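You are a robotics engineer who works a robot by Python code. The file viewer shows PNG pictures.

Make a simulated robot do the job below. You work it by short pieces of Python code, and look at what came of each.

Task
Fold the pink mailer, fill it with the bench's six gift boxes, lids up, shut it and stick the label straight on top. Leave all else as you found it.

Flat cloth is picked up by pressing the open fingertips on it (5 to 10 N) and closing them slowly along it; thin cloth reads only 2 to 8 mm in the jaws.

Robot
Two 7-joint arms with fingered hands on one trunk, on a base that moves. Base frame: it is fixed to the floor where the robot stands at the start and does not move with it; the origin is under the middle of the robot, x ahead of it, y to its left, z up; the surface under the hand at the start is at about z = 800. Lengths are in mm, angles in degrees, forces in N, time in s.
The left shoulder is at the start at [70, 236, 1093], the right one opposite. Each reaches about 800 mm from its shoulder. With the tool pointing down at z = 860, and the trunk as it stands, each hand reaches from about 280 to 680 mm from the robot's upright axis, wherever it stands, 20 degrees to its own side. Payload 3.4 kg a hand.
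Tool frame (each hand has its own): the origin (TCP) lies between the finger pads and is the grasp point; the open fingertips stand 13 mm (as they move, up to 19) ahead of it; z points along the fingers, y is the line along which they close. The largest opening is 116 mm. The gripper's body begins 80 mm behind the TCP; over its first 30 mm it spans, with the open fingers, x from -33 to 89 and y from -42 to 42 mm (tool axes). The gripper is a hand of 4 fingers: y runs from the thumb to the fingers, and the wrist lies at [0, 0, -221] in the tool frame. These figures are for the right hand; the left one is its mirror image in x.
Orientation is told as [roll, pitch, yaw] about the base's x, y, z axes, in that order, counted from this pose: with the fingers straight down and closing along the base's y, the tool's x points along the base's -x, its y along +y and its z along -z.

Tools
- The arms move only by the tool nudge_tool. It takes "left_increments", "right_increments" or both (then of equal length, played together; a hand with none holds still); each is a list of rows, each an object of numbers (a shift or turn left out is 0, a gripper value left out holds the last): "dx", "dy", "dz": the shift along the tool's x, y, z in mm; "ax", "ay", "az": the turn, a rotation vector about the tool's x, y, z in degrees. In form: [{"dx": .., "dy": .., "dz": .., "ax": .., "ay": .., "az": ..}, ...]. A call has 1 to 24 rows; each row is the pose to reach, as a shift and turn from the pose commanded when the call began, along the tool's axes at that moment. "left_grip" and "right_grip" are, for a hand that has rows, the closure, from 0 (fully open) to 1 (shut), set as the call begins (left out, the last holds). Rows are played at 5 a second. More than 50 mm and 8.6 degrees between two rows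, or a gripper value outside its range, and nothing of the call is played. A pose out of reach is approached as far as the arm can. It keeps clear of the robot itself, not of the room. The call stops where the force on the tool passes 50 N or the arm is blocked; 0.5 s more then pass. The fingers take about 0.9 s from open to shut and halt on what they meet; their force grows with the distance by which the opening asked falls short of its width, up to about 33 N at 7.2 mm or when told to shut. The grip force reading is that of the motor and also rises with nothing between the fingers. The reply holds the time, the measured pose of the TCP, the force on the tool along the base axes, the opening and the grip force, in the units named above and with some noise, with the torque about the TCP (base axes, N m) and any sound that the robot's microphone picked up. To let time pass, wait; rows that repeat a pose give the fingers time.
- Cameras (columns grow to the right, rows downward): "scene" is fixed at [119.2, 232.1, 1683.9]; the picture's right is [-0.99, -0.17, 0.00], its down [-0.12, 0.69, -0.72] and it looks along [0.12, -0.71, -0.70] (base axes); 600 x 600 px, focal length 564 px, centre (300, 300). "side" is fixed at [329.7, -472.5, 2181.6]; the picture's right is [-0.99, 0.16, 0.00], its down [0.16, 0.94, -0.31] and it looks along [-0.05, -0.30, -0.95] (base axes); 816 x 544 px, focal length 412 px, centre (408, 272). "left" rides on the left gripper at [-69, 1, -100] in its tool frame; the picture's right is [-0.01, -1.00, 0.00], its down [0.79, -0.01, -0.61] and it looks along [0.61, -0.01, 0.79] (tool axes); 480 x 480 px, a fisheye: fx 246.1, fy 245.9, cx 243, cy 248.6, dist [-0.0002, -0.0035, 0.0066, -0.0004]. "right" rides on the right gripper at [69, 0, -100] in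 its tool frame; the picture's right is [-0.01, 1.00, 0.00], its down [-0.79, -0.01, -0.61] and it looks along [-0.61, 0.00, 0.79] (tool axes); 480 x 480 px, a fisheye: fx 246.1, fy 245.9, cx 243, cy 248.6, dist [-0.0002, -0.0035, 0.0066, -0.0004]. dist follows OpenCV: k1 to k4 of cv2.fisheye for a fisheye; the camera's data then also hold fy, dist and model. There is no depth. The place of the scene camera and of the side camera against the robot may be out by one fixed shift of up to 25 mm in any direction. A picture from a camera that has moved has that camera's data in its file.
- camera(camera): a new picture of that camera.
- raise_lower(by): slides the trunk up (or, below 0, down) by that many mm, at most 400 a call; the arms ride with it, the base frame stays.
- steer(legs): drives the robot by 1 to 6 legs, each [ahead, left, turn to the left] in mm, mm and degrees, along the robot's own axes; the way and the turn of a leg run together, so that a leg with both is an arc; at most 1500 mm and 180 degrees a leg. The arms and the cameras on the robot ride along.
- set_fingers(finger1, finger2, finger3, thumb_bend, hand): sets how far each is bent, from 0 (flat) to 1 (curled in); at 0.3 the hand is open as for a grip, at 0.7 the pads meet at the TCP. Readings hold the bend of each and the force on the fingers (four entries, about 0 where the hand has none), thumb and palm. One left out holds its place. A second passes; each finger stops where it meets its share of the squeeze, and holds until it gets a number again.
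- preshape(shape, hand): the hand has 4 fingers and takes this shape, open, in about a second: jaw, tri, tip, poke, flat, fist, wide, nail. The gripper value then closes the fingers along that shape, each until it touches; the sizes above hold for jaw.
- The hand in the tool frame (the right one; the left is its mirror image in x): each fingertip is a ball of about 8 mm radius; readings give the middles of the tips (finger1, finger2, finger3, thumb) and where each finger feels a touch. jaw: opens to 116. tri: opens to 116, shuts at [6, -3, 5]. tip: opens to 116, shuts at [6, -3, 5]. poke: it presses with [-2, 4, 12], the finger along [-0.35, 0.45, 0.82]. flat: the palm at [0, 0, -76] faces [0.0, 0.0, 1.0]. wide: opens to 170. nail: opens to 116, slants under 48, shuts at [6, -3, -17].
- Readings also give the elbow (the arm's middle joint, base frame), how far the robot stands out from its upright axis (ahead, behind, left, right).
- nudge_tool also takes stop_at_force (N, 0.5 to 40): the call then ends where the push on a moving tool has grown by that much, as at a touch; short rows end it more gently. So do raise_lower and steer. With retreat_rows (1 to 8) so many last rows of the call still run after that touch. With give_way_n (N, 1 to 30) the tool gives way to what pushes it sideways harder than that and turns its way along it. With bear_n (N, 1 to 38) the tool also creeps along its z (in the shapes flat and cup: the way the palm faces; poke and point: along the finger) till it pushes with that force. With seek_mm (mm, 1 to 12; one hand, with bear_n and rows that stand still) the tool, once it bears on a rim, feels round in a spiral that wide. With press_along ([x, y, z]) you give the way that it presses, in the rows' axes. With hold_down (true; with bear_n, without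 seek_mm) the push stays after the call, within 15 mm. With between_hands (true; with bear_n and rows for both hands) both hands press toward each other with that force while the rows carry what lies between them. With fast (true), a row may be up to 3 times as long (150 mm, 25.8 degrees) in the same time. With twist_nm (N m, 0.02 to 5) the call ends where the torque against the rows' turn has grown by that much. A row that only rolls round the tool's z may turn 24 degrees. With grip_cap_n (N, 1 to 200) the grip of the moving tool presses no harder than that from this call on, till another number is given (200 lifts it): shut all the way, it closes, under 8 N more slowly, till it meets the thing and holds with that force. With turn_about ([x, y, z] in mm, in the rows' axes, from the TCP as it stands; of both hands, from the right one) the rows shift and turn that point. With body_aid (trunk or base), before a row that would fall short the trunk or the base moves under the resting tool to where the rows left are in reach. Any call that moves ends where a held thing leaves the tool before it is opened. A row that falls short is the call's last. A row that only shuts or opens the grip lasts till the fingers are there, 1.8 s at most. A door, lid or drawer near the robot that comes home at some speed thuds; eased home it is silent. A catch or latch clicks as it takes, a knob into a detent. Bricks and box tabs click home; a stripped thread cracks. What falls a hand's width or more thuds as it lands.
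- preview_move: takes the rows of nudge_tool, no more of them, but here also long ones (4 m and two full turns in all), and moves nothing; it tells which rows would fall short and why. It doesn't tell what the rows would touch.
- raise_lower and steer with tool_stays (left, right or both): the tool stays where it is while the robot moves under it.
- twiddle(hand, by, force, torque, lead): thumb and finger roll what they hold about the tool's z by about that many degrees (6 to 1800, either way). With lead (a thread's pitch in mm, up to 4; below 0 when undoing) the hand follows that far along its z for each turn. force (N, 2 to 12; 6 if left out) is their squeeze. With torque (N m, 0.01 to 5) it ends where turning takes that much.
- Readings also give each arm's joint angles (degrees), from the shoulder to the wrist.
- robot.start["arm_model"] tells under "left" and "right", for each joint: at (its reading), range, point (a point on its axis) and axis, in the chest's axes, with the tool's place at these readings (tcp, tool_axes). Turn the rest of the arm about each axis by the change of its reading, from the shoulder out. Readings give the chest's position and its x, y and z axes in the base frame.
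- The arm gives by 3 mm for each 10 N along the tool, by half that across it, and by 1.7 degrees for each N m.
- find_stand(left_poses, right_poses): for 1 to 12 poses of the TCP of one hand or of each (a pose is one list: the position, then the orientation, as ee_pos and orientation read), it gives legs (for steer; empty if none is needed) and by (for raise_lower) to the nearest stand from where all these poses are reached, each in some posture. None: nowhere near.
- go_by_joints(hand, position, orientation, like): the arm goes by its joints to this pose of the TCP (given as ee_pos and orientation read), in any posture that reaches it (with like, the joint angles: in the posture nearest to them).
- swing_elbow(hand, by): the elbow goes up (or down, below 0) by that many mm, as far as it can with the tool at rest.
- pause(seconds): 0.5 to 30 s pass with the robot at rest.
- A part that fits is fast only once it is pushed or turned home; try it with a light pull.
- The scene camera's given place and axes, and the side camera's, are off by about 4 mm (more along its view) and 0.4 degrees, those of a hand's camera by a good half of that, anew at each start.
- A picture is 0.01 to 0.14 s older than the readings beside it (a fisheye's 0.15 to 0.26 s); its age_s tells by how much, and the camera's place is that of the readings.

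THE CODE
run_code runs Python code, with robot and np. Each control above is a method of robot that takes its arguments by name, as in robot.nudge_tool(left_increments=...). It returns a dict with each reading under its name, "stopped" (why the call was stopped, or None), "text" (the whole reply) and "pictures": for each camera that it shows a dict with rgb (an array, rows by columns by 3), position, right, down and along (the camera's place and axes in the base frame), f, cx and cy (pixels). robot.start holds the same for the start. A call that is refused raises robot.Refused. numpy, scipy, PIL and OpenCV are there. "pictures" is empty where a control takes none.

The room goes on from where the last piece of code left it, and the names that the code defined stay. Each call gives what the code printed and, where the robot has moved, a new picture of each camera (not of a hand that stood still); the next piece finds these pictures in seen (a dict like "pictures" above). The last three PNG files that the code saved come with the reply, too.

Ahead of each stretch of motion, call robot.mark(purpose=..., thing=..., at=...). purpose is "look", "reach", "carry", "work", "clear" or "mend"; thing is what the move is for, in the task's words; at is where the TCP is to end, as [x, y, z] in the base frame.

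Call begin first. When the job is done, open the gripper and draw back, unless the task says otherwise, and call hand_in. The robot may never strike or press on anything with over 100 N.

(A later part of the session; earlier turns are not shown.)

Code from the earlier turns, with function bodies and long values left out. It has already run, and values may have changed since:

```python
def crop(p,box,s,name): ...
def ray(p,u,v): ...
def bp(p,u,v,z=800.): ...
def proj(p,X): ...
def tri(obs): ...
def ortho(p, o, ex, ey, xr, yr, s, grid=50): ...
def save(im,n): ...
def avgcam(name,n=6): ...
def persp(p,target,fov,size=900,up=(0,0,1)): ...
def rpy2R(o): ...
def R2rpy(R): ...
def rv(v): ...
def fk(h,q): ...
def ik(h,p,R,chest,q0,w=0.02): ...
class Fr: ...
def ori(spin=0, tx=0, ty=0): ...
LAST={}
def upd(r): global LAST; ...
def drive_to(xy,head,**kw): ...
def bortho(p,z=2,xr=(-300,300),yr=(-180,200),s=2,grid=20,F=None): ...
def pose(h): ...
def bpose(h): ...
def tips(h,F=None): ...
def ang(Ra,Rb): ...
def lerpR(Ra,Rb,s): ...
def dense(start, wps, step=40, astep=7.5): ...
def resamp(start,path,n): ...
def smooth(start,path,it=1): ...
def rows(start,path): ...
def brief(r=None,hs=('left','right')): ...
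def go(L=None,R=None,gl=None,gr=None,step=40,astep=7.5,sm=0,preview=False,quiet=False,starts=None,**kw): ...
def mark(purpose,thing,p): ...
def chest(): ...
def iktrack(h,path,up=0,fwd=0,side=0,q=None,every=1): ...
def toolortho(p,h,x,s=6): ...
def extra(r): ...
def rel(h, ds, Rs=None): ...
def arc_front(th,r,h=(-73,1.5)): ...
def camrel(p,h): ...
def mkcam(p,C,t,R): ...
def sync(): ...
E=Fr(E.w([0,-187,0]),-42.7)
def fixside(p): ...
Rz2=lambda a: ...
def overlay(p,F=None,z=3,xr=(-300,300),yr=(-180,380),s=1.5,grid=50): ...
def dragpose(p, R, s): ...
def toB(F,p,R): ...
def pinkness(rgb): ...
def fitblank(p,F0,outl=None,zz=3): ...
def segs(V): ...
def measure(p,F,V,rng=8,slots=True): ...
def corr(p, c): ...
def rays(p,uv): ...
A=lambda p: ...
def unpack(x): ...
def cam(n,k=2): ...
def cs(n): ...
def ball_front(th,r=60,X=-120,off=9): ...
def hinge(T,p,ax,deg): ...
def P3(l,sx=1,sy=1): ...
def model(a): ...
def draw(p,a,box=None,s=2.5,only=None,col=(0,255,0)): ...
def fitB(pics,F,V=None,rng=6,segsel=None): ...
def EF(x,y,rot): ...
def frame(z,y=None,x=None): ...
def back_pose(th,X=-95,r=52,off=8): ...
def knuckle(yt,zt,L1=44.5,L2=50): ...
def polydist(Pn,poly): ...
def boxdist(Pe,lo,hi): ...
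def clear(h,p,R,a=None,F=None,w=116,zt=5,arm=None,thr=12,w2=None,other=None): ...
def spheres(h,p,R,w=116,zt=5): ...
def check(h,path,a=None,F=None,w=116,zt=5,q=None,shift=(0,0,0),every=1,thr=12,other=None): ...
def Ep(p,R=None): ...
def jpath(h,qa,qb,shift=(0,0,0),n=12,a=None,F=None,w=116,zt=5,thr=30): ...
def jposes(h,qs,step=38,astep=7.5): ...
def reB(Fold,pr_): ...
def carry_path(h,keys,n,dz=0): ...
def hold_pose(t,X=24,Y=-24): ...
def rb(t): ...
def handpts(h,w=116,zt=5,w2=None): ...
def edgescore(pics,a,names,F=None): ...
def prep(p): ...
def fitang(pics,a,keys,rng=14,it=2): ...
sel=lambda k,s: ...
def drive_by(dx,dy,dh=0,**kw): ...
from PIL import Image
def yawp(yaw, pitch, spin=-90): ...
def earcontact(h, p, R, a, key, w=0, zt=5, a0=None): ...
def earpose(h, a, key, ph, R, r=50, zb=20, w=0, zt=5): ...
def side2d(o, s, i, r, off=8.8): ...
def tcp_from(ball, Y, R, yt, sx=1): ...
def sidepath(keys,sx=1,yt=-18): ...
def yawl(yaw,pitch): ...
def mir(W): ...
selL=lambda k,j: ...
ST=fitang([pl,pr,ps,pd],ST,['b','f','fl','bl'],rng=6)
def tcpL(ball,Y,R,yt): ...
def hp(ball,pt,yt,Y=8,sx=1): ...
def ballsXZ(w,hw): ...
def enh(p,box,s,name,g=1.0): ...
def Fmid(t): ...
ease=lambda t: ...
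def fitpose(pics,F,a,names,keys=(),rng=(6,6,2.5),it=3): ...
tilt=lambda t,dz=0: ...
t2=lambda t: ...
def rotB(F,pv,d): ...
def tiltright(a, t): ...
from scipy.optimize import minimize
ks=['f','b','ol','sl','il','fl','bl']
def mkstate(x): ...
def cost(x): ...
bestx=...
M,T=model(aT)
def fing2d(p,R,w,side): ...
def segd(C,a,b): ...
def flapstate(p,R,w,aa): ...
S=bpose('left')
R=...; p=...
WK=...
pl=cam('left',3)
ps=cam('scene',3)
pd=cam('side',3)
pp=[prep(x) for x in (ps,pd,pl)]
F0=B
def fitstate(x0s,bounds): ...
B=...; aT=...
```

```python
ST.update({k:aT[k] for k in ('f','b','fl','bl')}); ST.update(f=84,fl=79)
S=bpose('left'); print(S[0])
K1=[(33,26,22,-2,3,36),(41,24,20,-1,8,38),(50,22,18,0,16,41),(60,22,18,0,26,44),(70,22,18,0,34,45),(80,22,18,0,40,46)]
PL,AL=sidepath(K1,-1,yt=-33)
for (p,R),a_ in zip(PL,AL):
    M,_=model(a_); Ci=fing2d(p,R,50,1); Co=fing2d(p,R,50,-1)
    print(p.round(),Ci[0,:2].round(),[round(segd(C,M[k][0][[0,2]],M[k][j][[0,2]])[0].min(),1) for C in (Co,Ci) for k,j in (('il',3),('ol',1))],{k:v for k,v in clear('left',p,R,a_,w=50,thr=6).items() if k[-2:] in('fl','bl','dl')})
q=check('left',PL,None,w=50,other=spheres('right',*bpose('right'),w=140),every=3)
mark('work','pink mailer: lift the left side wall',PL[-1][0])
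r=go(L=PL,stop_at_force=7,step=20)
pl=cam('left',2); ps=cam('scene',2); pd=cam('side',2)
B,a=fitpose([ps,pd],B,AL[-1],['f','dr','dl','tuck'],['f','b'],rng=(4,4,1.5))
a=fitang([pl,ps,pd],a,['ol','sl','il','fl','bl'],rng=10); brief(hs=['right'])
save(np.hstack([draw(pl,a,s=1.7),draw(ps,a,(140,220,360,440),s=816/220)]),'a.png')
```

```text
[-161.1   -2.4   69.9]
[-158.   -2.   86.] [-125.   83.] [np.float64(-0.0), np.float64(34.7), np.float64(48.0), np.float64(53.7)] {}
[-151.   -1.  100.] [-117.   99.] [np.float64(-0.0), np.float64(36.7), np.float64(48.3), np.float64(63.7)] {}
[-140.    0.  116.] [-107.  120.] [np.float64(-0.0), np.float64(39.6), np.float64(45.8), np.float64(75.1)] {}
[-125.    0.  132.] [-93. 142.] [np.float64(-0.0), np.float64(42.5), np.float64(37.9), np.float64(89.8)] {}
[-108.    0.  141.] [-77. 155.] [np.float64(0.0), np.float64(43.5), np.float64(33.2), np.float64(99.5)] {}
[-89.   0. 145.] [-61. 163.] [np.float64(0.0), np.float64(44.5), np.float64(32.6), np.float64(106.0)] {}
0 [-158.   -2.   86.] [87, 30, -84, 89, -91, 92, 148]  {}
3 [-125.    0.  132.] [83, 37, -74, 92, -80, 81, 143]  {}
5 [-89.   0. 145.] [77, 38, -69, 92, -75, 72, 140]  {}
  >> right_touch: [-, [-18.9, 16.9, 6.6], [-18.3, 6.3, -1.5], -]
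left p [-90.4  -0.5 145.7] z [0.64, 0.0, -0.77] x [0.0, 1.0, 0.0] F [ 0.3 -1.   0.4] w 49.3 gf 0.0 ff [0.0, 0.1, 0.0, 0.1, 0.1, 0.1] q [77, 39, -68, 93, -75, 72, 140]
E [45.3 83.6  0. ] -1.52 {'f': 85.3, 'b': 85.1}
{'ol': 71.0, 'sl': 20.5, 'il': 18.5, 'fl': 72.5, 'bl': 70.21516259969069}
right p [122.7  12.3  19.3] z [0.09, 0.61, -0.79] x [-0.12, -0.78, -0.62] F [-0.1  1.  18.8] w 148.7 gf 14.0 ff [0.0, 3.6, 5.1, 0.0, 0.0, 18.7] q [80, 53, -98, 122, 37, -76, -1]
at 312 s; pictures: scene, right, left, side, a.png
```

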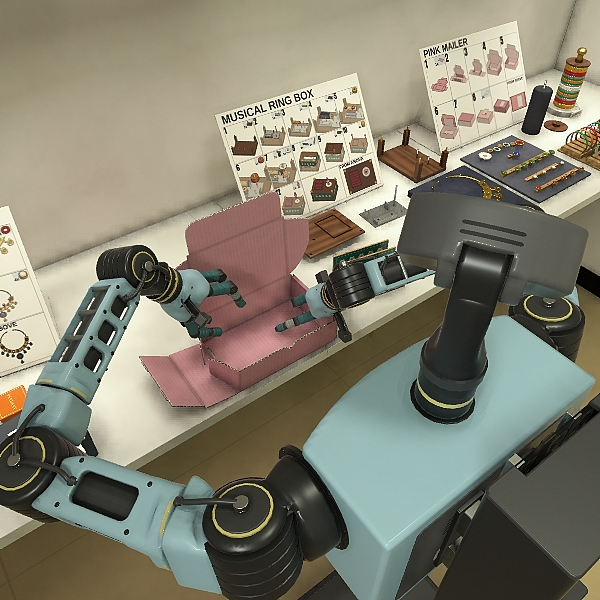

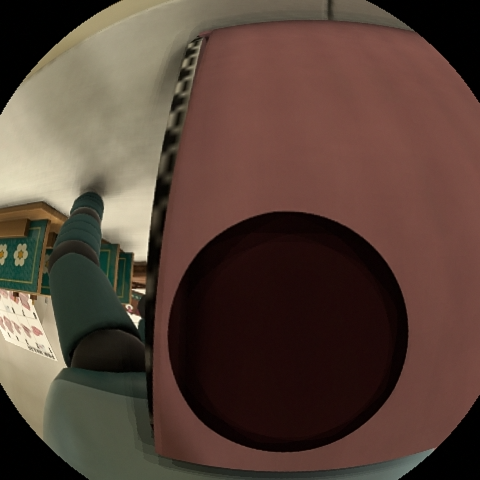

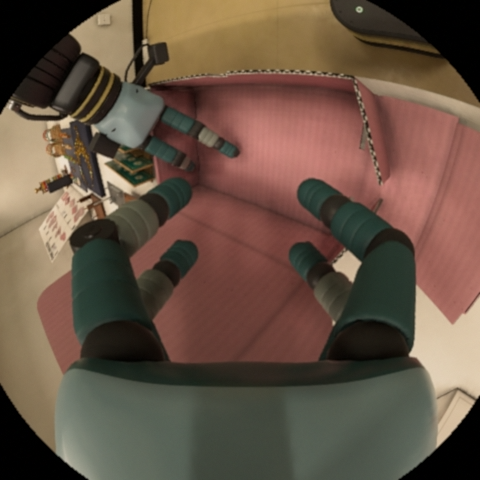

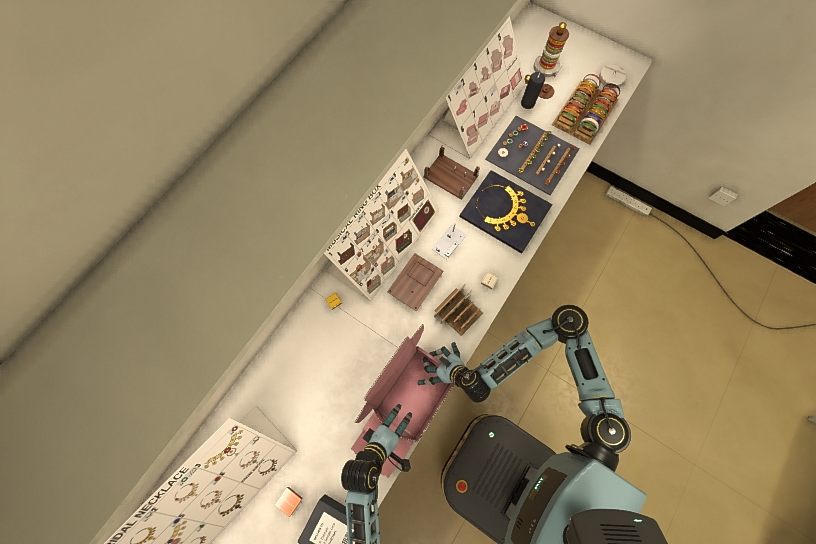

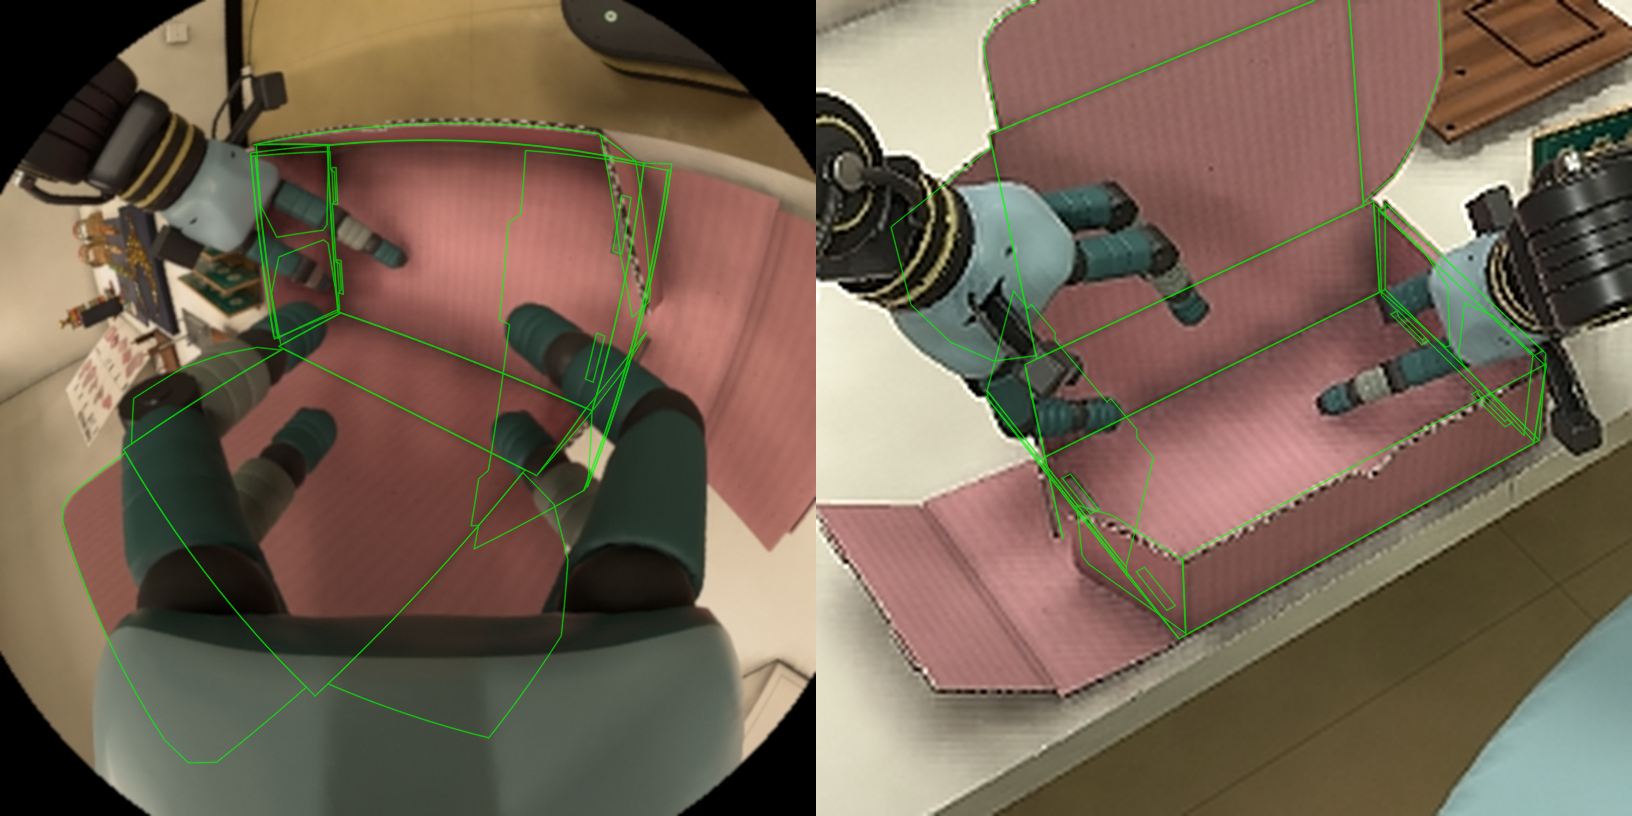

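```python
import inspect
print(ST)
pp={n:cam(n) for n in ['scene','side','left','right']}
for n in pp: print(n, pp[n]['rgb'].shape)
```

```text
{'f': 84, 'fl': 79, 'fr': 90, 'b': np.float64(85.06629900167762), 'lid': 0, 'bl': np.float64(78.21516259969069), 'br': 90, 'or': 90, 'sr': 90, 'ir': 90}
scene (600, 600, 3)
side (544, 816, 3)
left (480, 480, 3)
right (480, 480, 3)
at 312 s; pictures: none, as the robot has not moved
```

```python
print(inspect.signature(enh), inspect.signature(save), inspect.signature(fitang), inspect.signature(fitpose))
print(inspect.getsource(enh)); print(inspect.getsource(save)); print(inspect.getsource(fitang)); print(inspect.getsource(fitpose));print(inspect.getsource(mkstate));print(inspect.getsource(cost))
for n in ['scene','side']:
    print(n, proj(pp[n],B.w(np.array([[-260,0,0],[116,0,0],[0,-73,0],[0,80,270.]]))).round())
Image.fromarray(pp['left']['rgb']).resize((960,960),Image.LANCZOS).save('l.png')
Image.fromarray(pp['scene']['rgb']).resize((1200,1200),Image.LANCZOS).save('s.png')
Image.fromarray(pp['side']['rgb']).resize((1632,1088),Image.LANCZOS).save('d.png')
```

```text
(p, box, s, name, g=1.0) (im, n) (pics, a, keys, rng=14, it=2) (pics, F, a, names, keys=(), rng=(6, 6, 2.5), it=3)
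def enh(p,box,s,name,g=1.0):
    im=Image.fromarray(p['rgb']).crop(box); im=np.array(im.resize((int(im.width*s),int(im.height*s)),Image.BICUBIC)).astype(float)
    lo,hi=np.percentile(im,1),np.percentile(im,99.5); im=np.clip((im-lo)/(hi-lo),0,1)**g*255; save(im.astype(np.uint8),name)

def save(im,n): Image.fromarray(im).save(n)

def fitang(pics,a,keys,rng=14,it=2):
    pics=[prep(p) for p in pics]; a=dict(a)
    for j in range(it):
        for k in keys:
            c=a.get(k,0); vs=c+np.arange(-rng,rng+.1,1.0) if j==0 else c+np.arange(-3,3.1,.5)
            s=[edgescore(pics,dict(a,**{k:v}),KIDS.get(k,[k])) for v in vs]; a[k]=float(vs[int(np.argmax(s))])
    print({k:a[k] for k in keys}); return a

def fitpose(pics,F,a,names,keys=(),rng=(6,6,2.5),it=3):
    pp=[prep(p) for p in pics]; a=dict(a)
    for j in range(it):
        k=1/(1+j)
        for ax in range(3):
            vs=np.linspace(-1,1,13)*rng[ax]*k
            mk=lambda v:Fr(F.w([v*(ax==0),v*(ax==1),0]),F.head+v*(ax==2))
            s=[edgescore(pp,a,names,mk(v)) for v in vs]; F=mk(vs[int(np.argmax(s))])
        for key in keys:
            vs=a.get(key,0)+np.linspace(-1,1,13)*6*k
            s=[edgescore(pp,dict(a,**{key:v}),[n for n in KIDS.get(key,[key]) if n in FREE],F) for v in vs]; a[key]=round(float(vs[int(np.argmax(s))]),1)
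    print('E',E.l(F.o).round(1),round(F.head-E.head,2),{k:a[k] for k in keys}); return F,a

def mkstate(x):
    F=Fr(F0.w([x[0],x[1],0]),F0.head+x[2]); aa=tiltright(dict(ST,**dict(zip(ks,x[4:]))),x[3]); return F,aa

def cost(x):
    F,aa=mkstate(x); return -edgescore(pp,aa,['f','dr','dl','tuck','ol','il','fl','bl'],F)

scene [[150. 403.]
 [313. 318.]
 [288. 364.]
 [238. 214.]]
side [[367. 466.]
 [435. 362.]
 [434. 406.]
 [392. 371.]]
at 312 s; pictures: l.png, s.png, d.png
```

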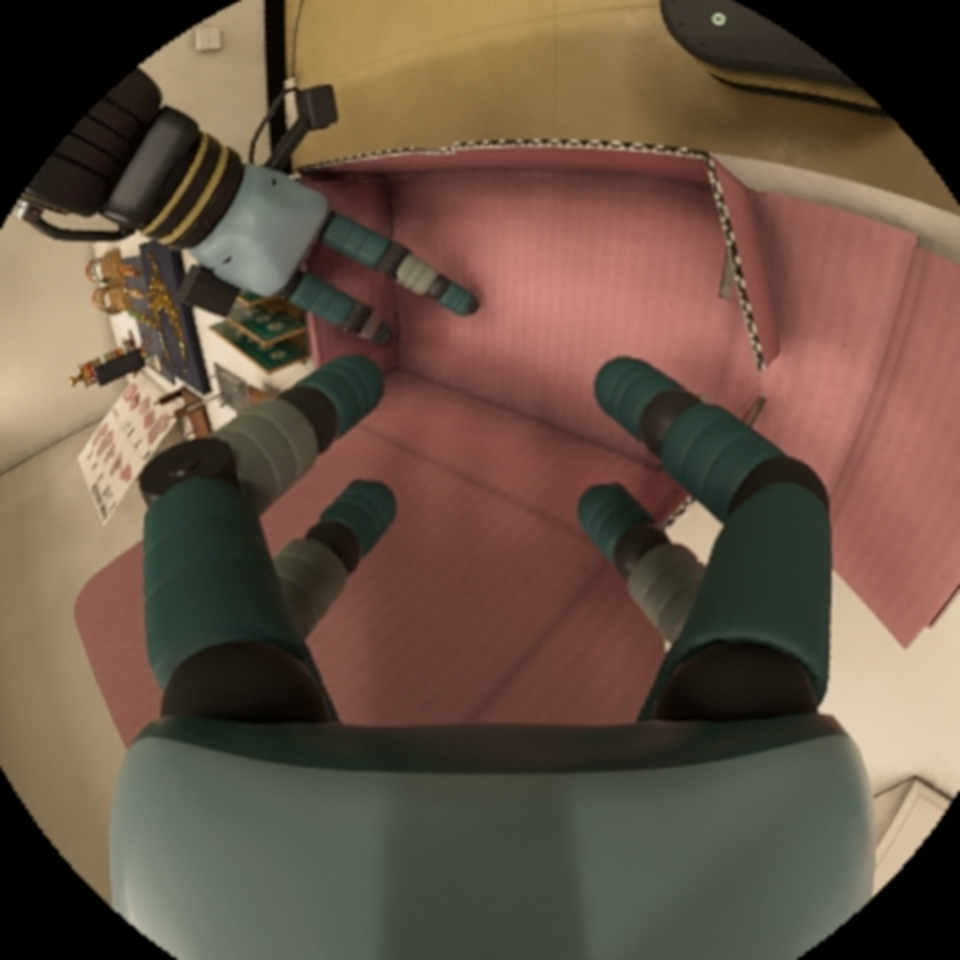

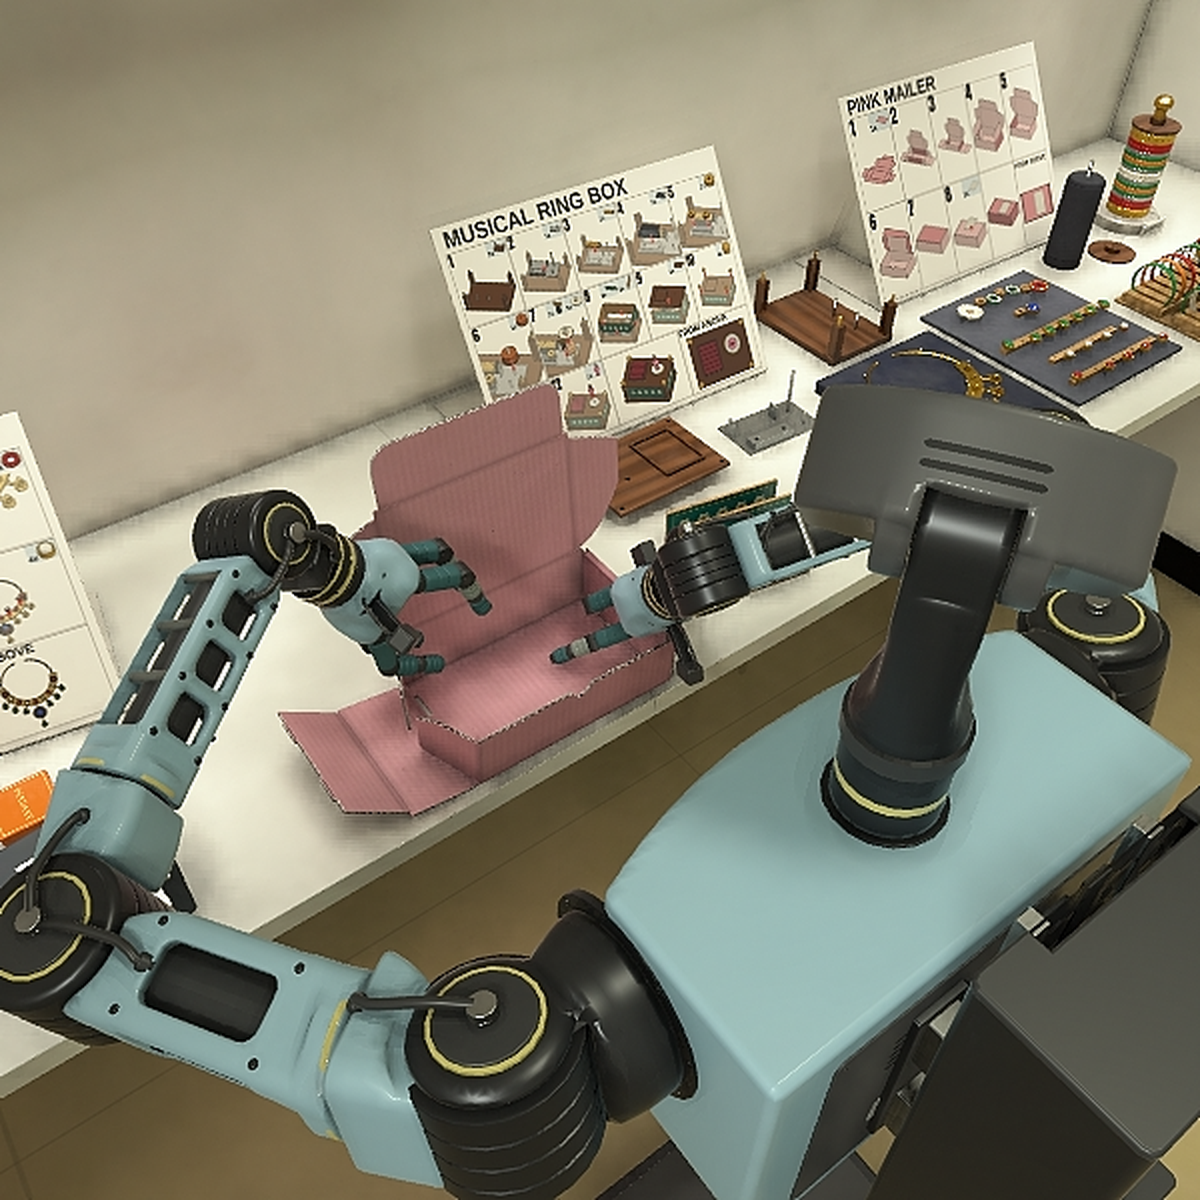

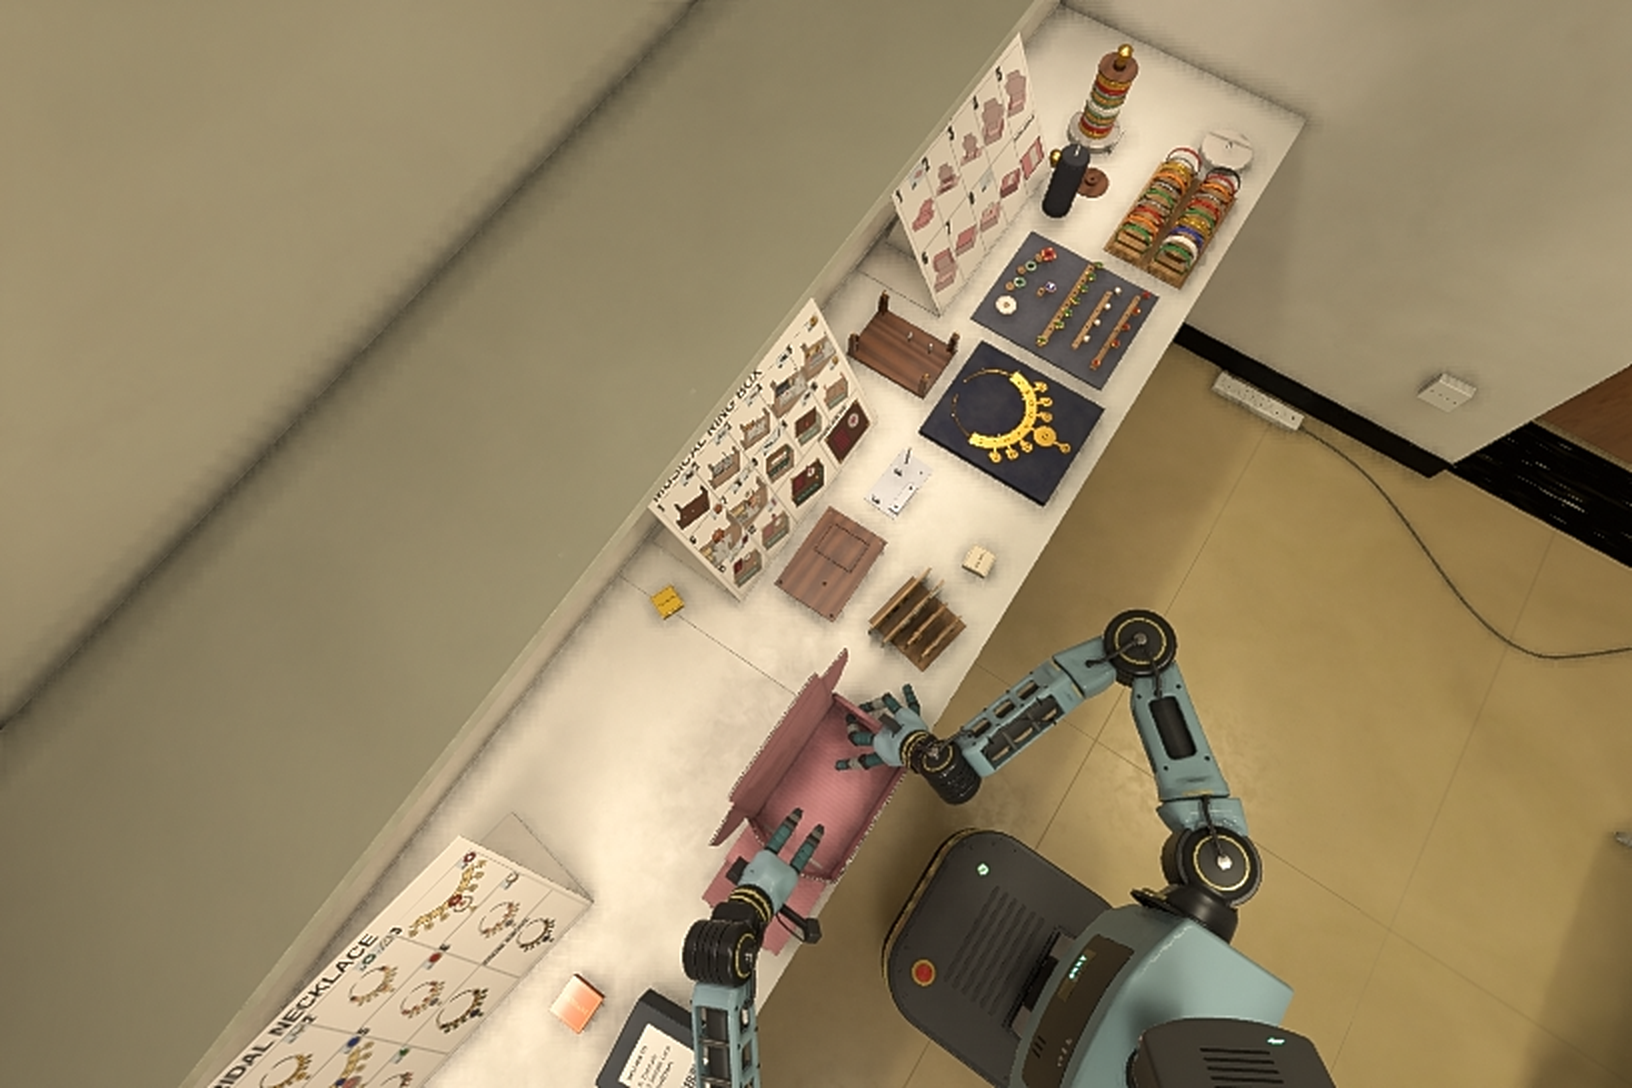

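```python
print(ks); 
pics=dict(pp)
pp=[prep(pics[n]) for n in ['scene','side','left','right']]; F0=B
from scipy.optimize import minimize
F,a=fitstate([[0,0,0,0,84,85,12,15,12,66,66],[0,0,0,0,84,85,6,20,20,70,70],[0,0,0,0,84,85,16,12,12,62,68]],[(-5,5),(-5,5),(-3,3),(0,3),(78,92),(78,92),(0,30),(0,45),(0,45),(50,90),(50,90)])
print(E.l(F.o),F.head-E.head,a)
B=F
save(draw(pics['scene'],a,(120,180,360,420),4),'s.png')
save(draw(pics['left'],a,(100,0,480,380),2.6),'l.png')
Image.fromarray(pics['right']['rgb']).resize((960,960),Image.LANCZOS).save('r.png')
```

```text
['f', 'b', 'ol', 'sl', 'il', 'fl', 'bl']
-806 [-0.2 -0.5  0.1  0.1 86.5 84.9  9.5 17.2 12.7 71.9 69.9]
-802 [-0.3 -0.3  0.   0.3 86.1 85.   5.9 17.5 16.3 72.  70. ]
-807 [-0.5 -1.   0.   0.3 86.7 84.8 10.  16.8 11.6 72.  70. ]
[44.7 82.6  0. ] -1.4953768246132668 {'f': np.float64(86.6981577631911), 'fl': np.float64(71.98368823122713), 'fr': 90, 'b': np.float64(84.78481844341854), 'lid': 0, 'bl': np.float64(70.03860990704403), 'br': 90, 'or': 90, 'sr': 90, 'ir': 90, 'ol': np.float64(10.011789921039773), 'sl': np.float64(16.839369995023645), 'il': np.float64(11.585920725232501), 'ty': np.float64(0.27050983124842276), 'x': np.float64(-0.005308011669271195), 'z': np.float64(0.5514599013165211)}
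at 312 s; pictures: s.png, l.png, r.png
```

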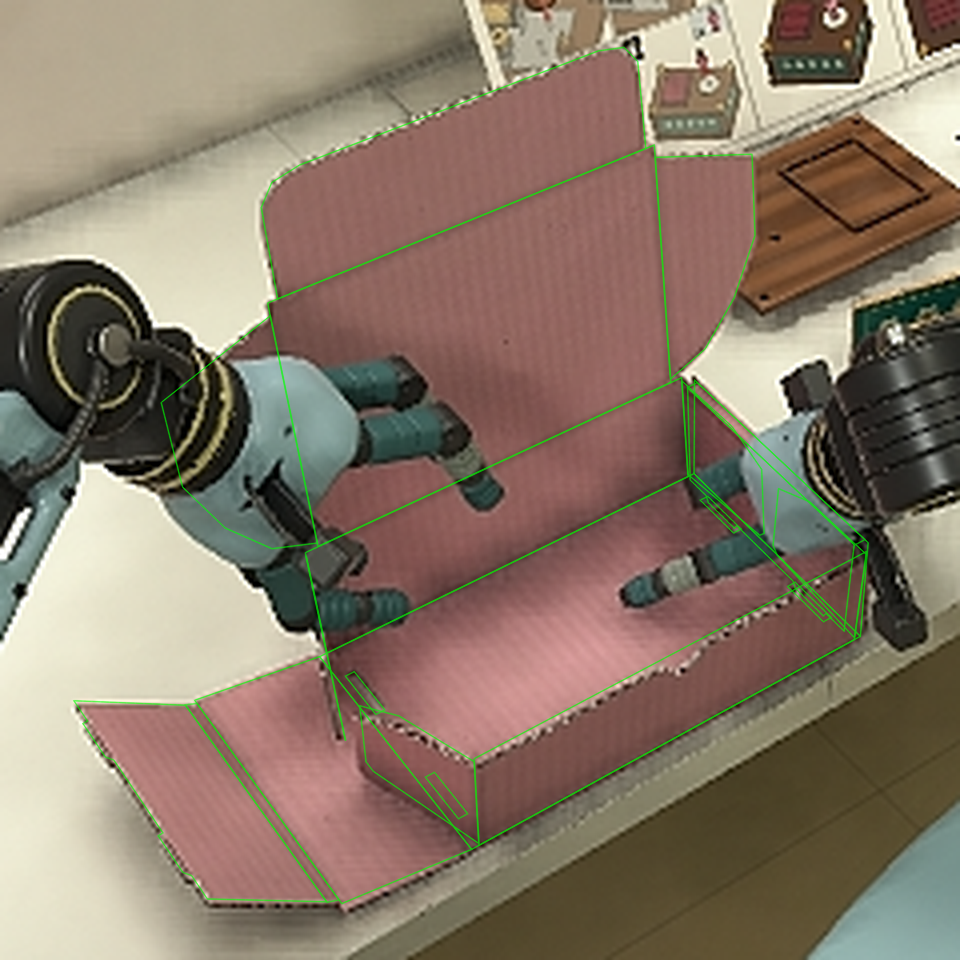

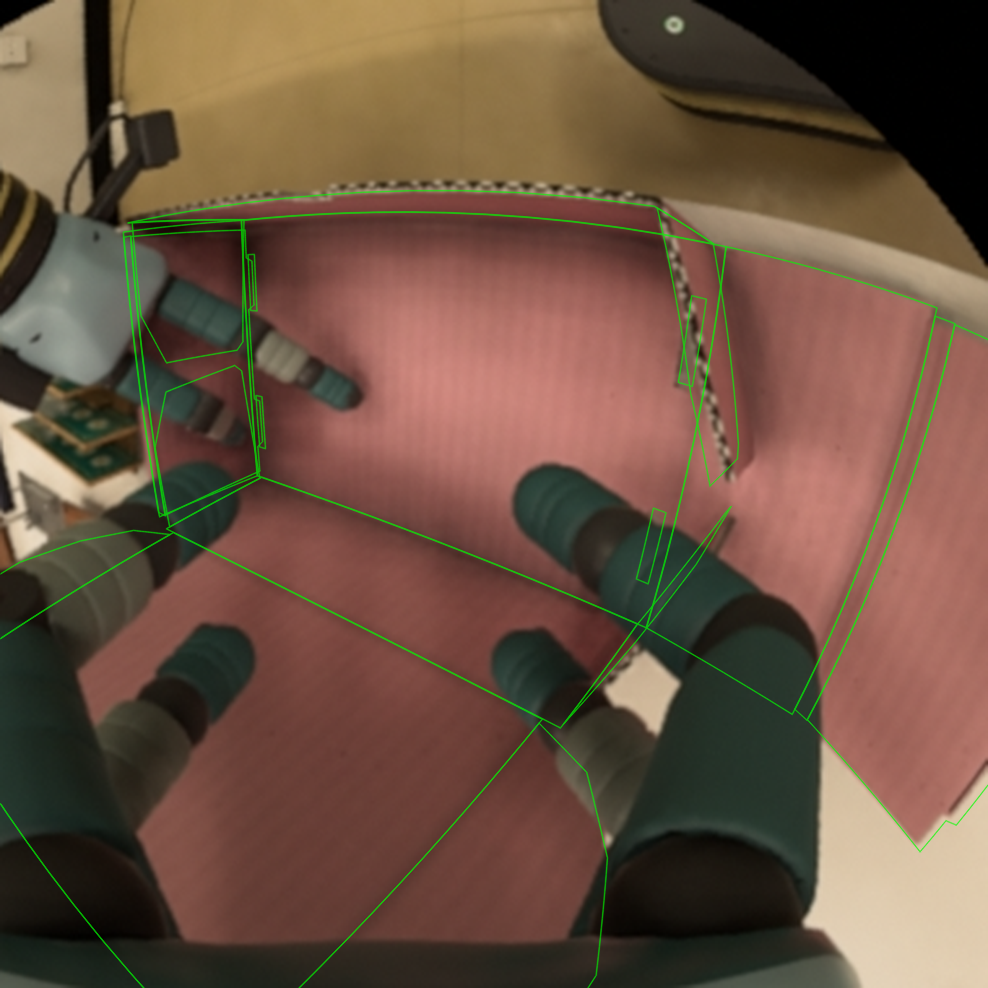

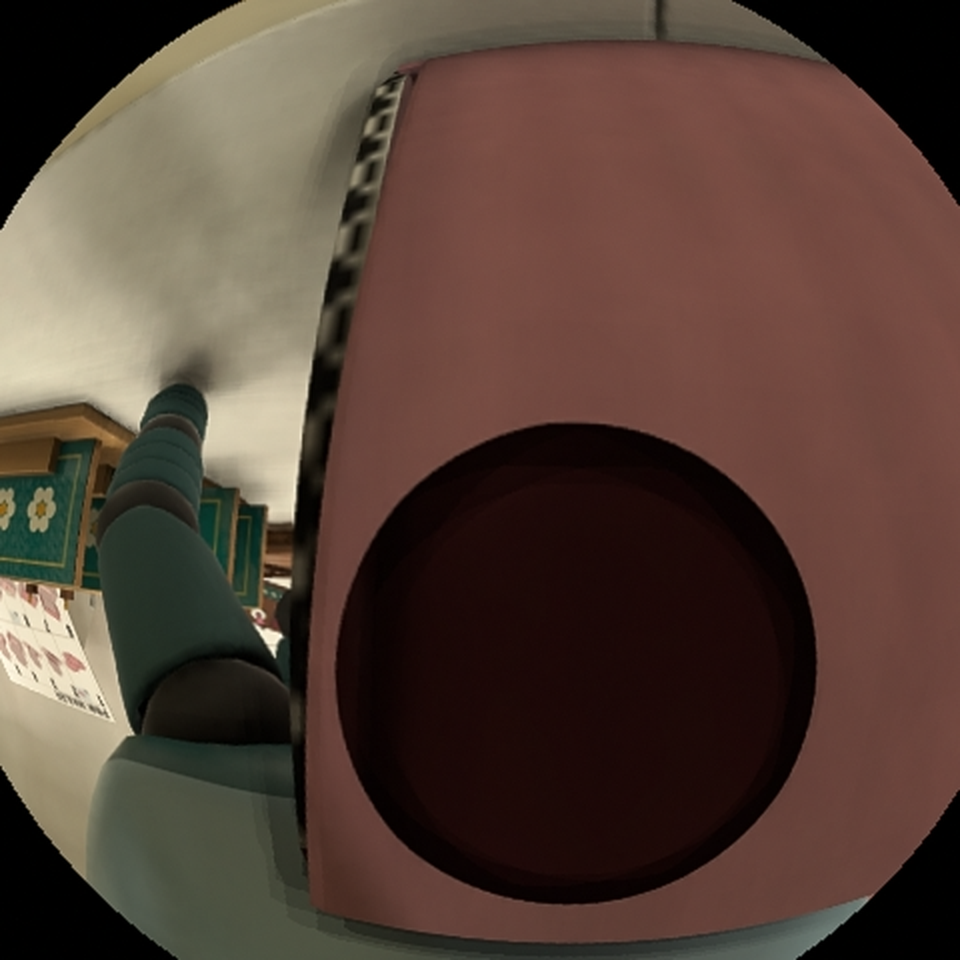

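```python
print({k:v for k,v in LAST.items() if k.startswith('left')})
brief()
```

```text
{'left_ee_pos': [363.8, -446.0, 945.7], 'left_orientation': [39.9, 0.2, 135.3], 'left_force': [-0.9, 0.5, 0.4], 'left_torque': [-0.01, 0.0, -0.01], 'left_gripper_width': 49.3, 'left_finger_force': 0.0, 'left_shape': 'jaw', 'left_bend': [0.53, 0.53, 0.53, 0.53], 'left_finger forces': [0.0, 0.1, 0.0, 0.1, 0.1, 0.1], 'left_fingertips': [[-19.1, 33.5, 4.5], [18.1, 33.8, 5.5], [19.1, -33.3, 4.3], [-19.4, -33.2, 5.0]], 'left_joint angles': [76.8, 38.6, -68.4, 93.4, -74.7, 72.4, 139.8], 'left_elbow': [461.6, -46.9, 1051.1], "left joints allow a turn about the tool's z of": [310.0, -30.0], 'left_mean force': [0.24, 0.1, -0.04], 'left_still pressing with': 22, 'left_touch': [None, None, [18.5, -26.7, 2.7], [-19.2, -27.0, 3.6]]}
left p [-92.3   0.8 145.7] z [0.64, -0.0, -0.77] x [0.01, 1.0, 0.0] F [ 0.3 -1.   0.4] w 49.3 gf 0.0 ff [0.0, 0.1, 0.0, 0.1, 0.1, 0.1] q [77, 39, -68, 93, -75, 72, 140]
right p [123.2  13.3  19.3] z [0.09, 0.61, -0.79] x [-0.12, -0.78, -0.62] F [-0.1  1.  18.8] w 148.7 gf 14.0 ff [0.0, 3.6, 5.1, 0.0, 0.0, 18.7] q [80, 53, -98, 122, 37, -76, -1]
at 312 s; pictures: none, as the robot has not moved
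```

```python
BT=np.array([[0,90,-11],[.06,86.9,-7.6],[.23,76,-1],[.3,66,5],[.53,33.5,5],[.7,8,5],[.75,1,0],[.85,-8,-12],[1,-12,-35]])
def tipyz(b): return np.interp(b,BT[:,0],BT[:,1]),np.interp(b,BT[:,0],BT[:,2])
def hpts(h,bp_,bm_):
    # bp_: bend of finger1/2 (+y side), bm_: bend of finger3/thumb
    nm,pts,rad=handpts(h); k0=[i for i,n in enumerate(nm) if n in('body','wrist','cam','plug')]
    out=[(nm[i],pts[i],rad[i]) for i in k0]
    for sy,b_ in ((1,bp_),(-1,bm_)):
        t=np.array(tipyz(b_)); k=knuckle(*t); b=np.array([31.,-80]); s_='P' if sy>0 else 'M'
        for x in (19,-19):
            out.append(('tip'+s_,[x,sy*t[0],t[1]],8))
            for s in np.linspace(.1,.9,9): q=t+(k-t)*s; out.append(('fing'+s_,[x,sy*q[0],q[1]],8+2.5*s))
            for s in (0,.2,.4,.6,.8,1): q=k+(b-k)*s; out.append(('knuck'+s_,[x,sy*q[0],q[1]],11))
    return np.array([o[0] for o in out]),np.array([o[1] for o in out],float),np.array([o[2] for o in out],float)
def lowpose(X,pitch,bm_=.3,Y=0,Z=11):
    R=yawp(0,pitch); y,z=tipyz(bm_); v=R@[0,-y,z]; return (np.array([X-v[0],Y,Z-v[2]]),R)
def earang(p,R,bp_,bm_,key,aa):
    nm,pts,rad=hpts('right',bp_,bm_); P=p+pts@R.T; m=np.array([n.endswith('P') for n in nm])
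    for ph in np.arange(135,40,-1.):
        M,T=model(dict(aa,**{key:ph})); d=polydist(P[m],M[key])-rad[m]-.8
        if d.min()<0: return ph,nm[m][d.argmin()]
def earang2(p,R,bp_,bm_,key,aa):  # lowest ear angle that is free on the inner side of the finger
    nm,pts,rad=hpts('right',bp_,bm_); P=p+pts@R.T; m=np.array([n.endswith('P') for n in nm]); 
    return earang(p,R,bp_,bm_,key,aa)
print((yawp(0,20)@[0,1,0]).round(2))
for X in (0,-10,-20):
  for pt in (12,16,20):
    for bm in (.3,):
      p,R=lowpose(X,pt,bm); s=''
      for b_ in (.05,.23,.3,.36,.42):
        y,z=tipyz(b_); t=p+R@[0,y,z]; e=earang(p,R,b_,bm,'bl',a); s+=' | %.2f tip(%d,%d) %s'%(b_,t[0],t[2],e and (e[0],e[1][:3]))
      print(X,pt,s)
```

```text
[-0.9 -0.   0.3]
0 12  | 0.05 tip(-147,55) (np.float64(73.0), 'fin') | 0.23 tip(-137,46) (np.float64(85.0), 'fin') | 0.30 tip(-129,38) (np.float64(94.0), 'fin') | 0.36 tip(-120,36) (np.float64(97.0), 'fin') | 0.42 tip(-112,34) (np.float64(101.0), 'fin')
0 16  | 0.05 tip(-143,65) (np.float64(69.0), 'fin') | 0.23 tip(-134,55) (np.float64(83.0), 'fin') | 0.30 tip(-126,47) (np.float64(94.0), 'fin') | 0.36 tip(-118,45) (np.float64(98.0), 'fin') | 0.42 tip(-110,42) (np.float64(103.0), 'fin')
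0 20  | 0.05 tip(-139,75) None | 0.23 tip(-131,65) (np.float64(81.0), 'fin') | 0.30 tip(-124,56) (np.float64(94.0), 'fin') | 0.36 tip(-116,53) (np.float64(99.0), 'fin') | 0.42 tip(-108,50) (np.float64(105.0), 'fin')
-10 12  | 0.05 tip(-157,55) (np.float64(63.0), 'fin') | 0.23 tip(-147,46) (np.float64(75.0), 'fin') | 0.30 tip(-139,38) (np.float64(84.0), 'fin') | 0.36 tip(-130,36) (np.float64(87.0), 'fin') | 0.42 tip(-122,34) (np.float64(91.0), 'fin')
-10 16  | 0.05 tip(-153,65) (np.float64(59.0), 'tip') | 0.23 tip(-144,55) (np.float64(74.0), 'fin') | 0.30 tip(-136,47) (np.float64(85.0), 'fin') | 0.36 tip(-128,45) (np.float64(89.0), 'fin') | 0.42 tip(-120,42) (np.float64(94.0), 'fin')
-10 20  | 0.05 tip(-149,75) None | 0.23 tip(-141,65) (np.float64(71.0), 'fin') | 0.30 tip(-134,56) (np.float64(84.0), 'fin') | 0.36 tip(-126,53) (np.float64(90.0), 'fin') | 0.42 tip(-118,50) (np.float64(96.0), 'fin')
-20 12  | 0.05 tip(-167,55) (np.float64(53.0), 'fin') | 0.23 tip(-157,46) (np.float64(66.0), 'fin') | 0.30 tip(-149,38) (np.float64(75.0), 'fin') | 0.36 tip(-140,36) (np.float64(78.0), 'fin') | 0.42 tip(-132,34) (np.float64(81.0), 'fin')
-20 16  | 0.05 tip(-163,65) None | 0.23 tip(-154,55) (np.float64(64.0), 'fin') | 0.30 tip(-146,47) (np.float64(75.0), 'fin') | 0.36 tip(-138,45) (np.float64(79.0), 'fin') | 0.42 tip(-130,42) (np.float64(84.0), 'fin')
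-20 20  | 0.05 tip(-159,75) None | 0.23 tip(-151,65) (np.float64(62.0), 'tip') | 0.30 tip(-144,56) (np.float64(74.0), 'fin') | 0.36 tip(-136,53) (np.float64(80.0), 'fin') | 0.42 tip(-128,50) (np.float64(86.0), 'fin')
at 312 s; pictures: none, as the robot has not moved
```

```python
handpts0=handpts; OV={}
def hpts(h,bp_,bm_):
    nm,pts,rad=handpts0(h); k0=[i for i,n in enumerate(nm) if n in('body','wrist','cam','plug')]
    out=[(nm[i],pts[i],rad[i]) for i in k0]
    for sy,b_ in ((1,bp_),(-1,bm_)):
        t=np.array(tipyz(b_)); k=knuckle(*t); b=np.array([31.,-80]); s_='P' if sy>0 else 'M'
        for x in (19,-19):
            out.append(('tip'+s_,[x,sy*t[0],t[1]],8))
            for s in np.linspace(.1,.9,9): q=t+(k-t)*s; out.append(('fing'+s_,[x,sy*q[0],q[1]],8+2.5*s))
            for s in (0,.2,.4,.6,.8,1): q=k+(b-k)*s; out.append(('knuck'+s_,[x,sy*q[0],q[1]],11))
    return np.array([o[0] for o in out]),np.array([o[1] for o in out],float),np.array([o[2] for o in out],float)
def handpts(h,w=116,zt=5,w2=None):
    if OV.get(h): n,p,r=hpts(h,*OV[h]); return list(n),p,r
    return handpts0(h,w,zt,w2)
ST.update({k:float(a[k]) for k in ('f','b','fl','bl','ol','sl','il')}); a=dict(ST)
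for X,pt in ((0,12),(2,12),(2,14),(0,14)):
    p,R=lowpose(X,pt,.23); s=''
    for b_ in (.05,.23,.3,.36):
        y,z=tipyz(b_); t=p+R@[0,y,z]; e=earang(p,R,b_,.23,'bl',a); s+=' | %.2f tip(%d,%d) %s'%(b_,t[0],t[2],e and (e[0],e[1][:3]))
    print(X,pt,p.round(),s)
OV['right']=(.05,.23)
pR,RR=lowpose(0,13,.23,Y=0,Z=11)
p0,R0=bpose('right')
Rm=lerpR(R0,RR,.45)
WR=[(p0+[0,-3,45],R0),(p0+[-15,-8,88],Rm),(pR+[60,0,85],lerpR(R0,RR,.9)),(pR+[5,0,50],RR),(pR+[0,0,8],RR)]
PR=smooth((p0,R0),dense((p0,R0),WR,30,7),1); print(len(PR))
qR=check('right',PR,a,thr=10,every=3)
# left
Rl=yawl(0,52); Yl=-12
def flapin(r,gap,o=10,s=17,i=12): return tcp_from(side2d(o,s,i,r,8.8+gap),Yl,Rl,-18,-1)
print([flapin(r,g).round() for r,g in ((85,9),(40,7),(38,0))], (Rl@[0,-1,0]).round(2))
```

```text
0 12 [-75.   0.  26.]  | 0.05 tip(-158,51) (np.float64(64.0), 'fin') | 0.23 tip(-148,42) (np.float64(76.0), 'fin') | 0.30 tip(-140,34) (np.float64(85.0), 'fin') | 0.36 tip(-131,32) (np.float64(87.0), 'fin')
2 12 [-73.   0.  26.]  | 0.05 tip(-156,51) (np.float64(67.0), 'fin') | 0.23 tip(-146,42) (np.float64(78.0), 'fin') | 0.30 tip(-138,34) (np.float64(87.0), 'fin') | 0.36 tip(-129,32) (np.float64(89.0), 'fin')
2 14 [-72.   0.  28.]  | 0.05 tip(-154,57) (np.float64(64.0), 'fin') | 0.23 tip(-145,47) (np.float64(77.0), 'fin') | 0.30 tip(-137,39) (np.float64(87.0), 'fin') | 0.36 tip(-129,37) (np.float64(90.0), 'fin')
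0 14 [-74.   0.  28.]  | 0.05 tip(-156,57) (np.float64(62.0), 'fin') | 0.23 tip(-147,47) (np.float64(75.0), 'fin') | 0.30 tip(-139,39) (np.float64(85.0), 'fin') | 0.36 tip(-131,37) (np.float64(88.0), 'fin')
15
0 [123.  12.  42.] [82, 54, -97, 124, 40, -77, -2]  {}
3 [113.   7.  93.] [88, 55, -89, 119, 65, -79, -16]  {}
6 [ 59.   3. 109.] [89, 44, -84, 107, 81, -82, -23]  {}
9 [-13.   0. 109.] [88, 30, -82, 93, 91, -85, -26]  {}
12 [-65.   0.  75.] [85, 21, -84, 83, 91, -82, -27]  {}
14 [-74.   0.  35.] [82, 19, -86, 81, 88, -78, -28]  {'tipM-bench': 10, 'tipM-base': 8}
[array([-259.,  -12.,   74.]), array([-223.,  -12.,   47.]), array([-217.,  -12.,   51.])] [-0.6  0.  -0.8]
at 312 s; pictures: none, as the robot has not moved
```

```python
pl0,Rl0=bpose('left')
WL=[(np.array([-190,-6,143.]),yawl(0,45)),(np.array([-262,-12,108.]),yawl(0,50)),(flapin(88,9),Rl)]
PL=smooth((pl0,Rl0),dense((pl0,Rl0),WL,22,7),1)
PL2=dense(PL[-1],[(flapin(40,7),Rl),(flapin(38,1),Rl)],12)
qL=check('left',PL+PL2,a,w=20,thr=8,every=3)
```

```text
0 [-100.    0.  145.] [74, 45, -83, 83, -24, 59, 170]  {}
3 [-122.   -1.  145.] [77, 46, -83, 82, -32, 66, 158]  {}
6 [-145.   -3.  144.] [80, 48, -82, 84, -40, 69, 146]  {}
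9 [-167.   -4.  144.] [83, 51, -82, 89, -48, 69, 134]  {}
12 [-193.   -6.  141.] [84, 57, -81, 96, -56, 68, 122]  {}
15 [-244.  -10.  117.] [78, 63, -80, 93, -50, 69, 110]  {}
18 [-262.  -12.   76.] [72, 64, -80, 89, -46, 67, 100]  {'body-printer': 3}
19 [-254.  -12.   70.] [71, 64, -81, 90, -47, 66, 100]  {'wrist-printer': 7}
20 [-246.  -12.   64.] [71, 63, -81, 90, -47, 64, 100]  {'wrist-printer': 7, 'tip-il': 8}
21 [-239.  -12.   59.] [71, 62, -82, 90, -48, 63, 101]  {}
24 [-218.  -12.   51.] [70, 60, -82, 91, -49, 60, 102]  {}
at 312 s; pictures: none, as the robot has not moved
```

```python
q=np.array(LAST['left_joint angles']); cp,cR=chest(); p_,R_,_=fk('left',q); print(B.l(cR@p_+cp).round(1),ang(B.R.T@cR@R_,Rl0),ang(Rl0,yawl(0,40)))
Rl=yawl(0,44)
WL=[(np.array([-180,-6,140.]),yawl(0,41)),(np.array([-250,-12,106.]),Rl),(flapin(79,6),Rl)]
PL=smooth((pl0,Rl0),dense((pl0,Rl0),WL,22,7),1)
PL2=dense(PL[-1],[(flapin(40,5),Rl),(flapin(38,1),Rl)],12)
qL=check('left',PL+PL2,a,w=20,thr=14,every=2)
```

```text
[-94.6  -1.4 148. ] 88.12221304213622 87.79491330847476
0 [-99.   0. 145.] [75, 45, -84, 83, -24, 60, 170]  {}
2 [-113.   -1.  144.] [77, 45, -84, 82, -29, 64, 163]  {}
4 [-126.   -2.  144.] [80, 45, -84, 82, -35, 67, 155]  {}
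6 [-140.   -3.  143.] [82, 46, -84, 83, -41, 69, 148]  {}
8 [-153.   -4.  142.] [84, 48, -84, 87, -47, 70, 140]  {}
10 [-167.   -5.  141.] [86, 51, -84, 91, -53, 69, 133]  {}
12 [-183.   -6.  138.] [87, 54, -84, 96, -59, 68, 126]  {}
14 [-215.   -9.  123.] [84, 59, -84, 96, -57, 68, 119]  {}
16 [-246.  -12.  104.] [81, 63, -83, 94, -54, 68, 112]  {}
17 [-250.  -12.   89.] [79, 63, -84, 94, -54, 67, 110]  {'tip-il': 12}
18 [-250.  -12.   71.] [78, 63, -85, 93, -55, 66, 108]  {'tip-il': 9}
19 [-243.  -12.   65.] [77, 62, -85, 93, -55, 65, 109]  {'fing-il': 13, 'tip-il': 5}
20 [-235.  -12.   59.] [77, 61, -85, 93, -56, 63, 109]  {'fing-il': 10, 'tip-il': 6}
21 [-227.  -12.   54.] [76, 60, -86, 94, -56, 62, 110]  {'fing-il': 10, 'tip-il': 12}
22 [-220.  -12.   48.] [76, 59, -86, 94, -57, 61, 110]  {'fing-il': 14}
23 [-215.  -12.   49.] [76, 59, -86, 94, -57, 61, 111]  {'fing-il': 10}
at 312 s; pictures: none, as the robot has not moved
```

```python
print(Rl0.round(2)); print((B.R.T@cR@R_).round(2)); print(yawl(0,40).round(2)); print(bpose('left')[1].round(2))
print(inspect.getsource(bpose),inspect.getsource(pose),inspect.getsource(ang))
print(R0.round(2), bpose('right')[1].round(2))
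```

```text
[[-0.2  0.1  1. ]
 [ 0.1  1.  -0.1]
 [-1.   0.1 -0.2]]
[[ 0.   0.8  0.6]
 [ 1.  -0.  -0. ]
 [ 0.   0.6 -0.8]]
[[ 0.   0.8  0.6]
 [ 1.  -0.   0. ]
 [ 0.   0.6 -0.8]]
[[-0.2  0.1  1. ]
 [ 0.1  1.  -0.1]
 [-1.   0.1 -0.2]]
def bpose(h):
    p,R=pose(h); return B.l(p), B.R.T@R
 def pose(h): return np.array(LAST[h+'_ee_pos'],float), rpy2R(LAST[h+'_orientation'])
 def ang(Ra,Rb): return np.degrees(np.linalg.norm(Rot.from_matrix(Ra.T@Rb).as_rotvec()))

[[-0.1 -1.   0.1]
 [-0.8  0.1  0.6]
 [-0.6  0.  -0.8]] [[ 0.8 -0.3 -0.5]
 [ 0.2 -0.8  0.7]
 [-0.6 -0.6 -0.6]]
at 312 s; pictures: none, as the robot has not moved
```

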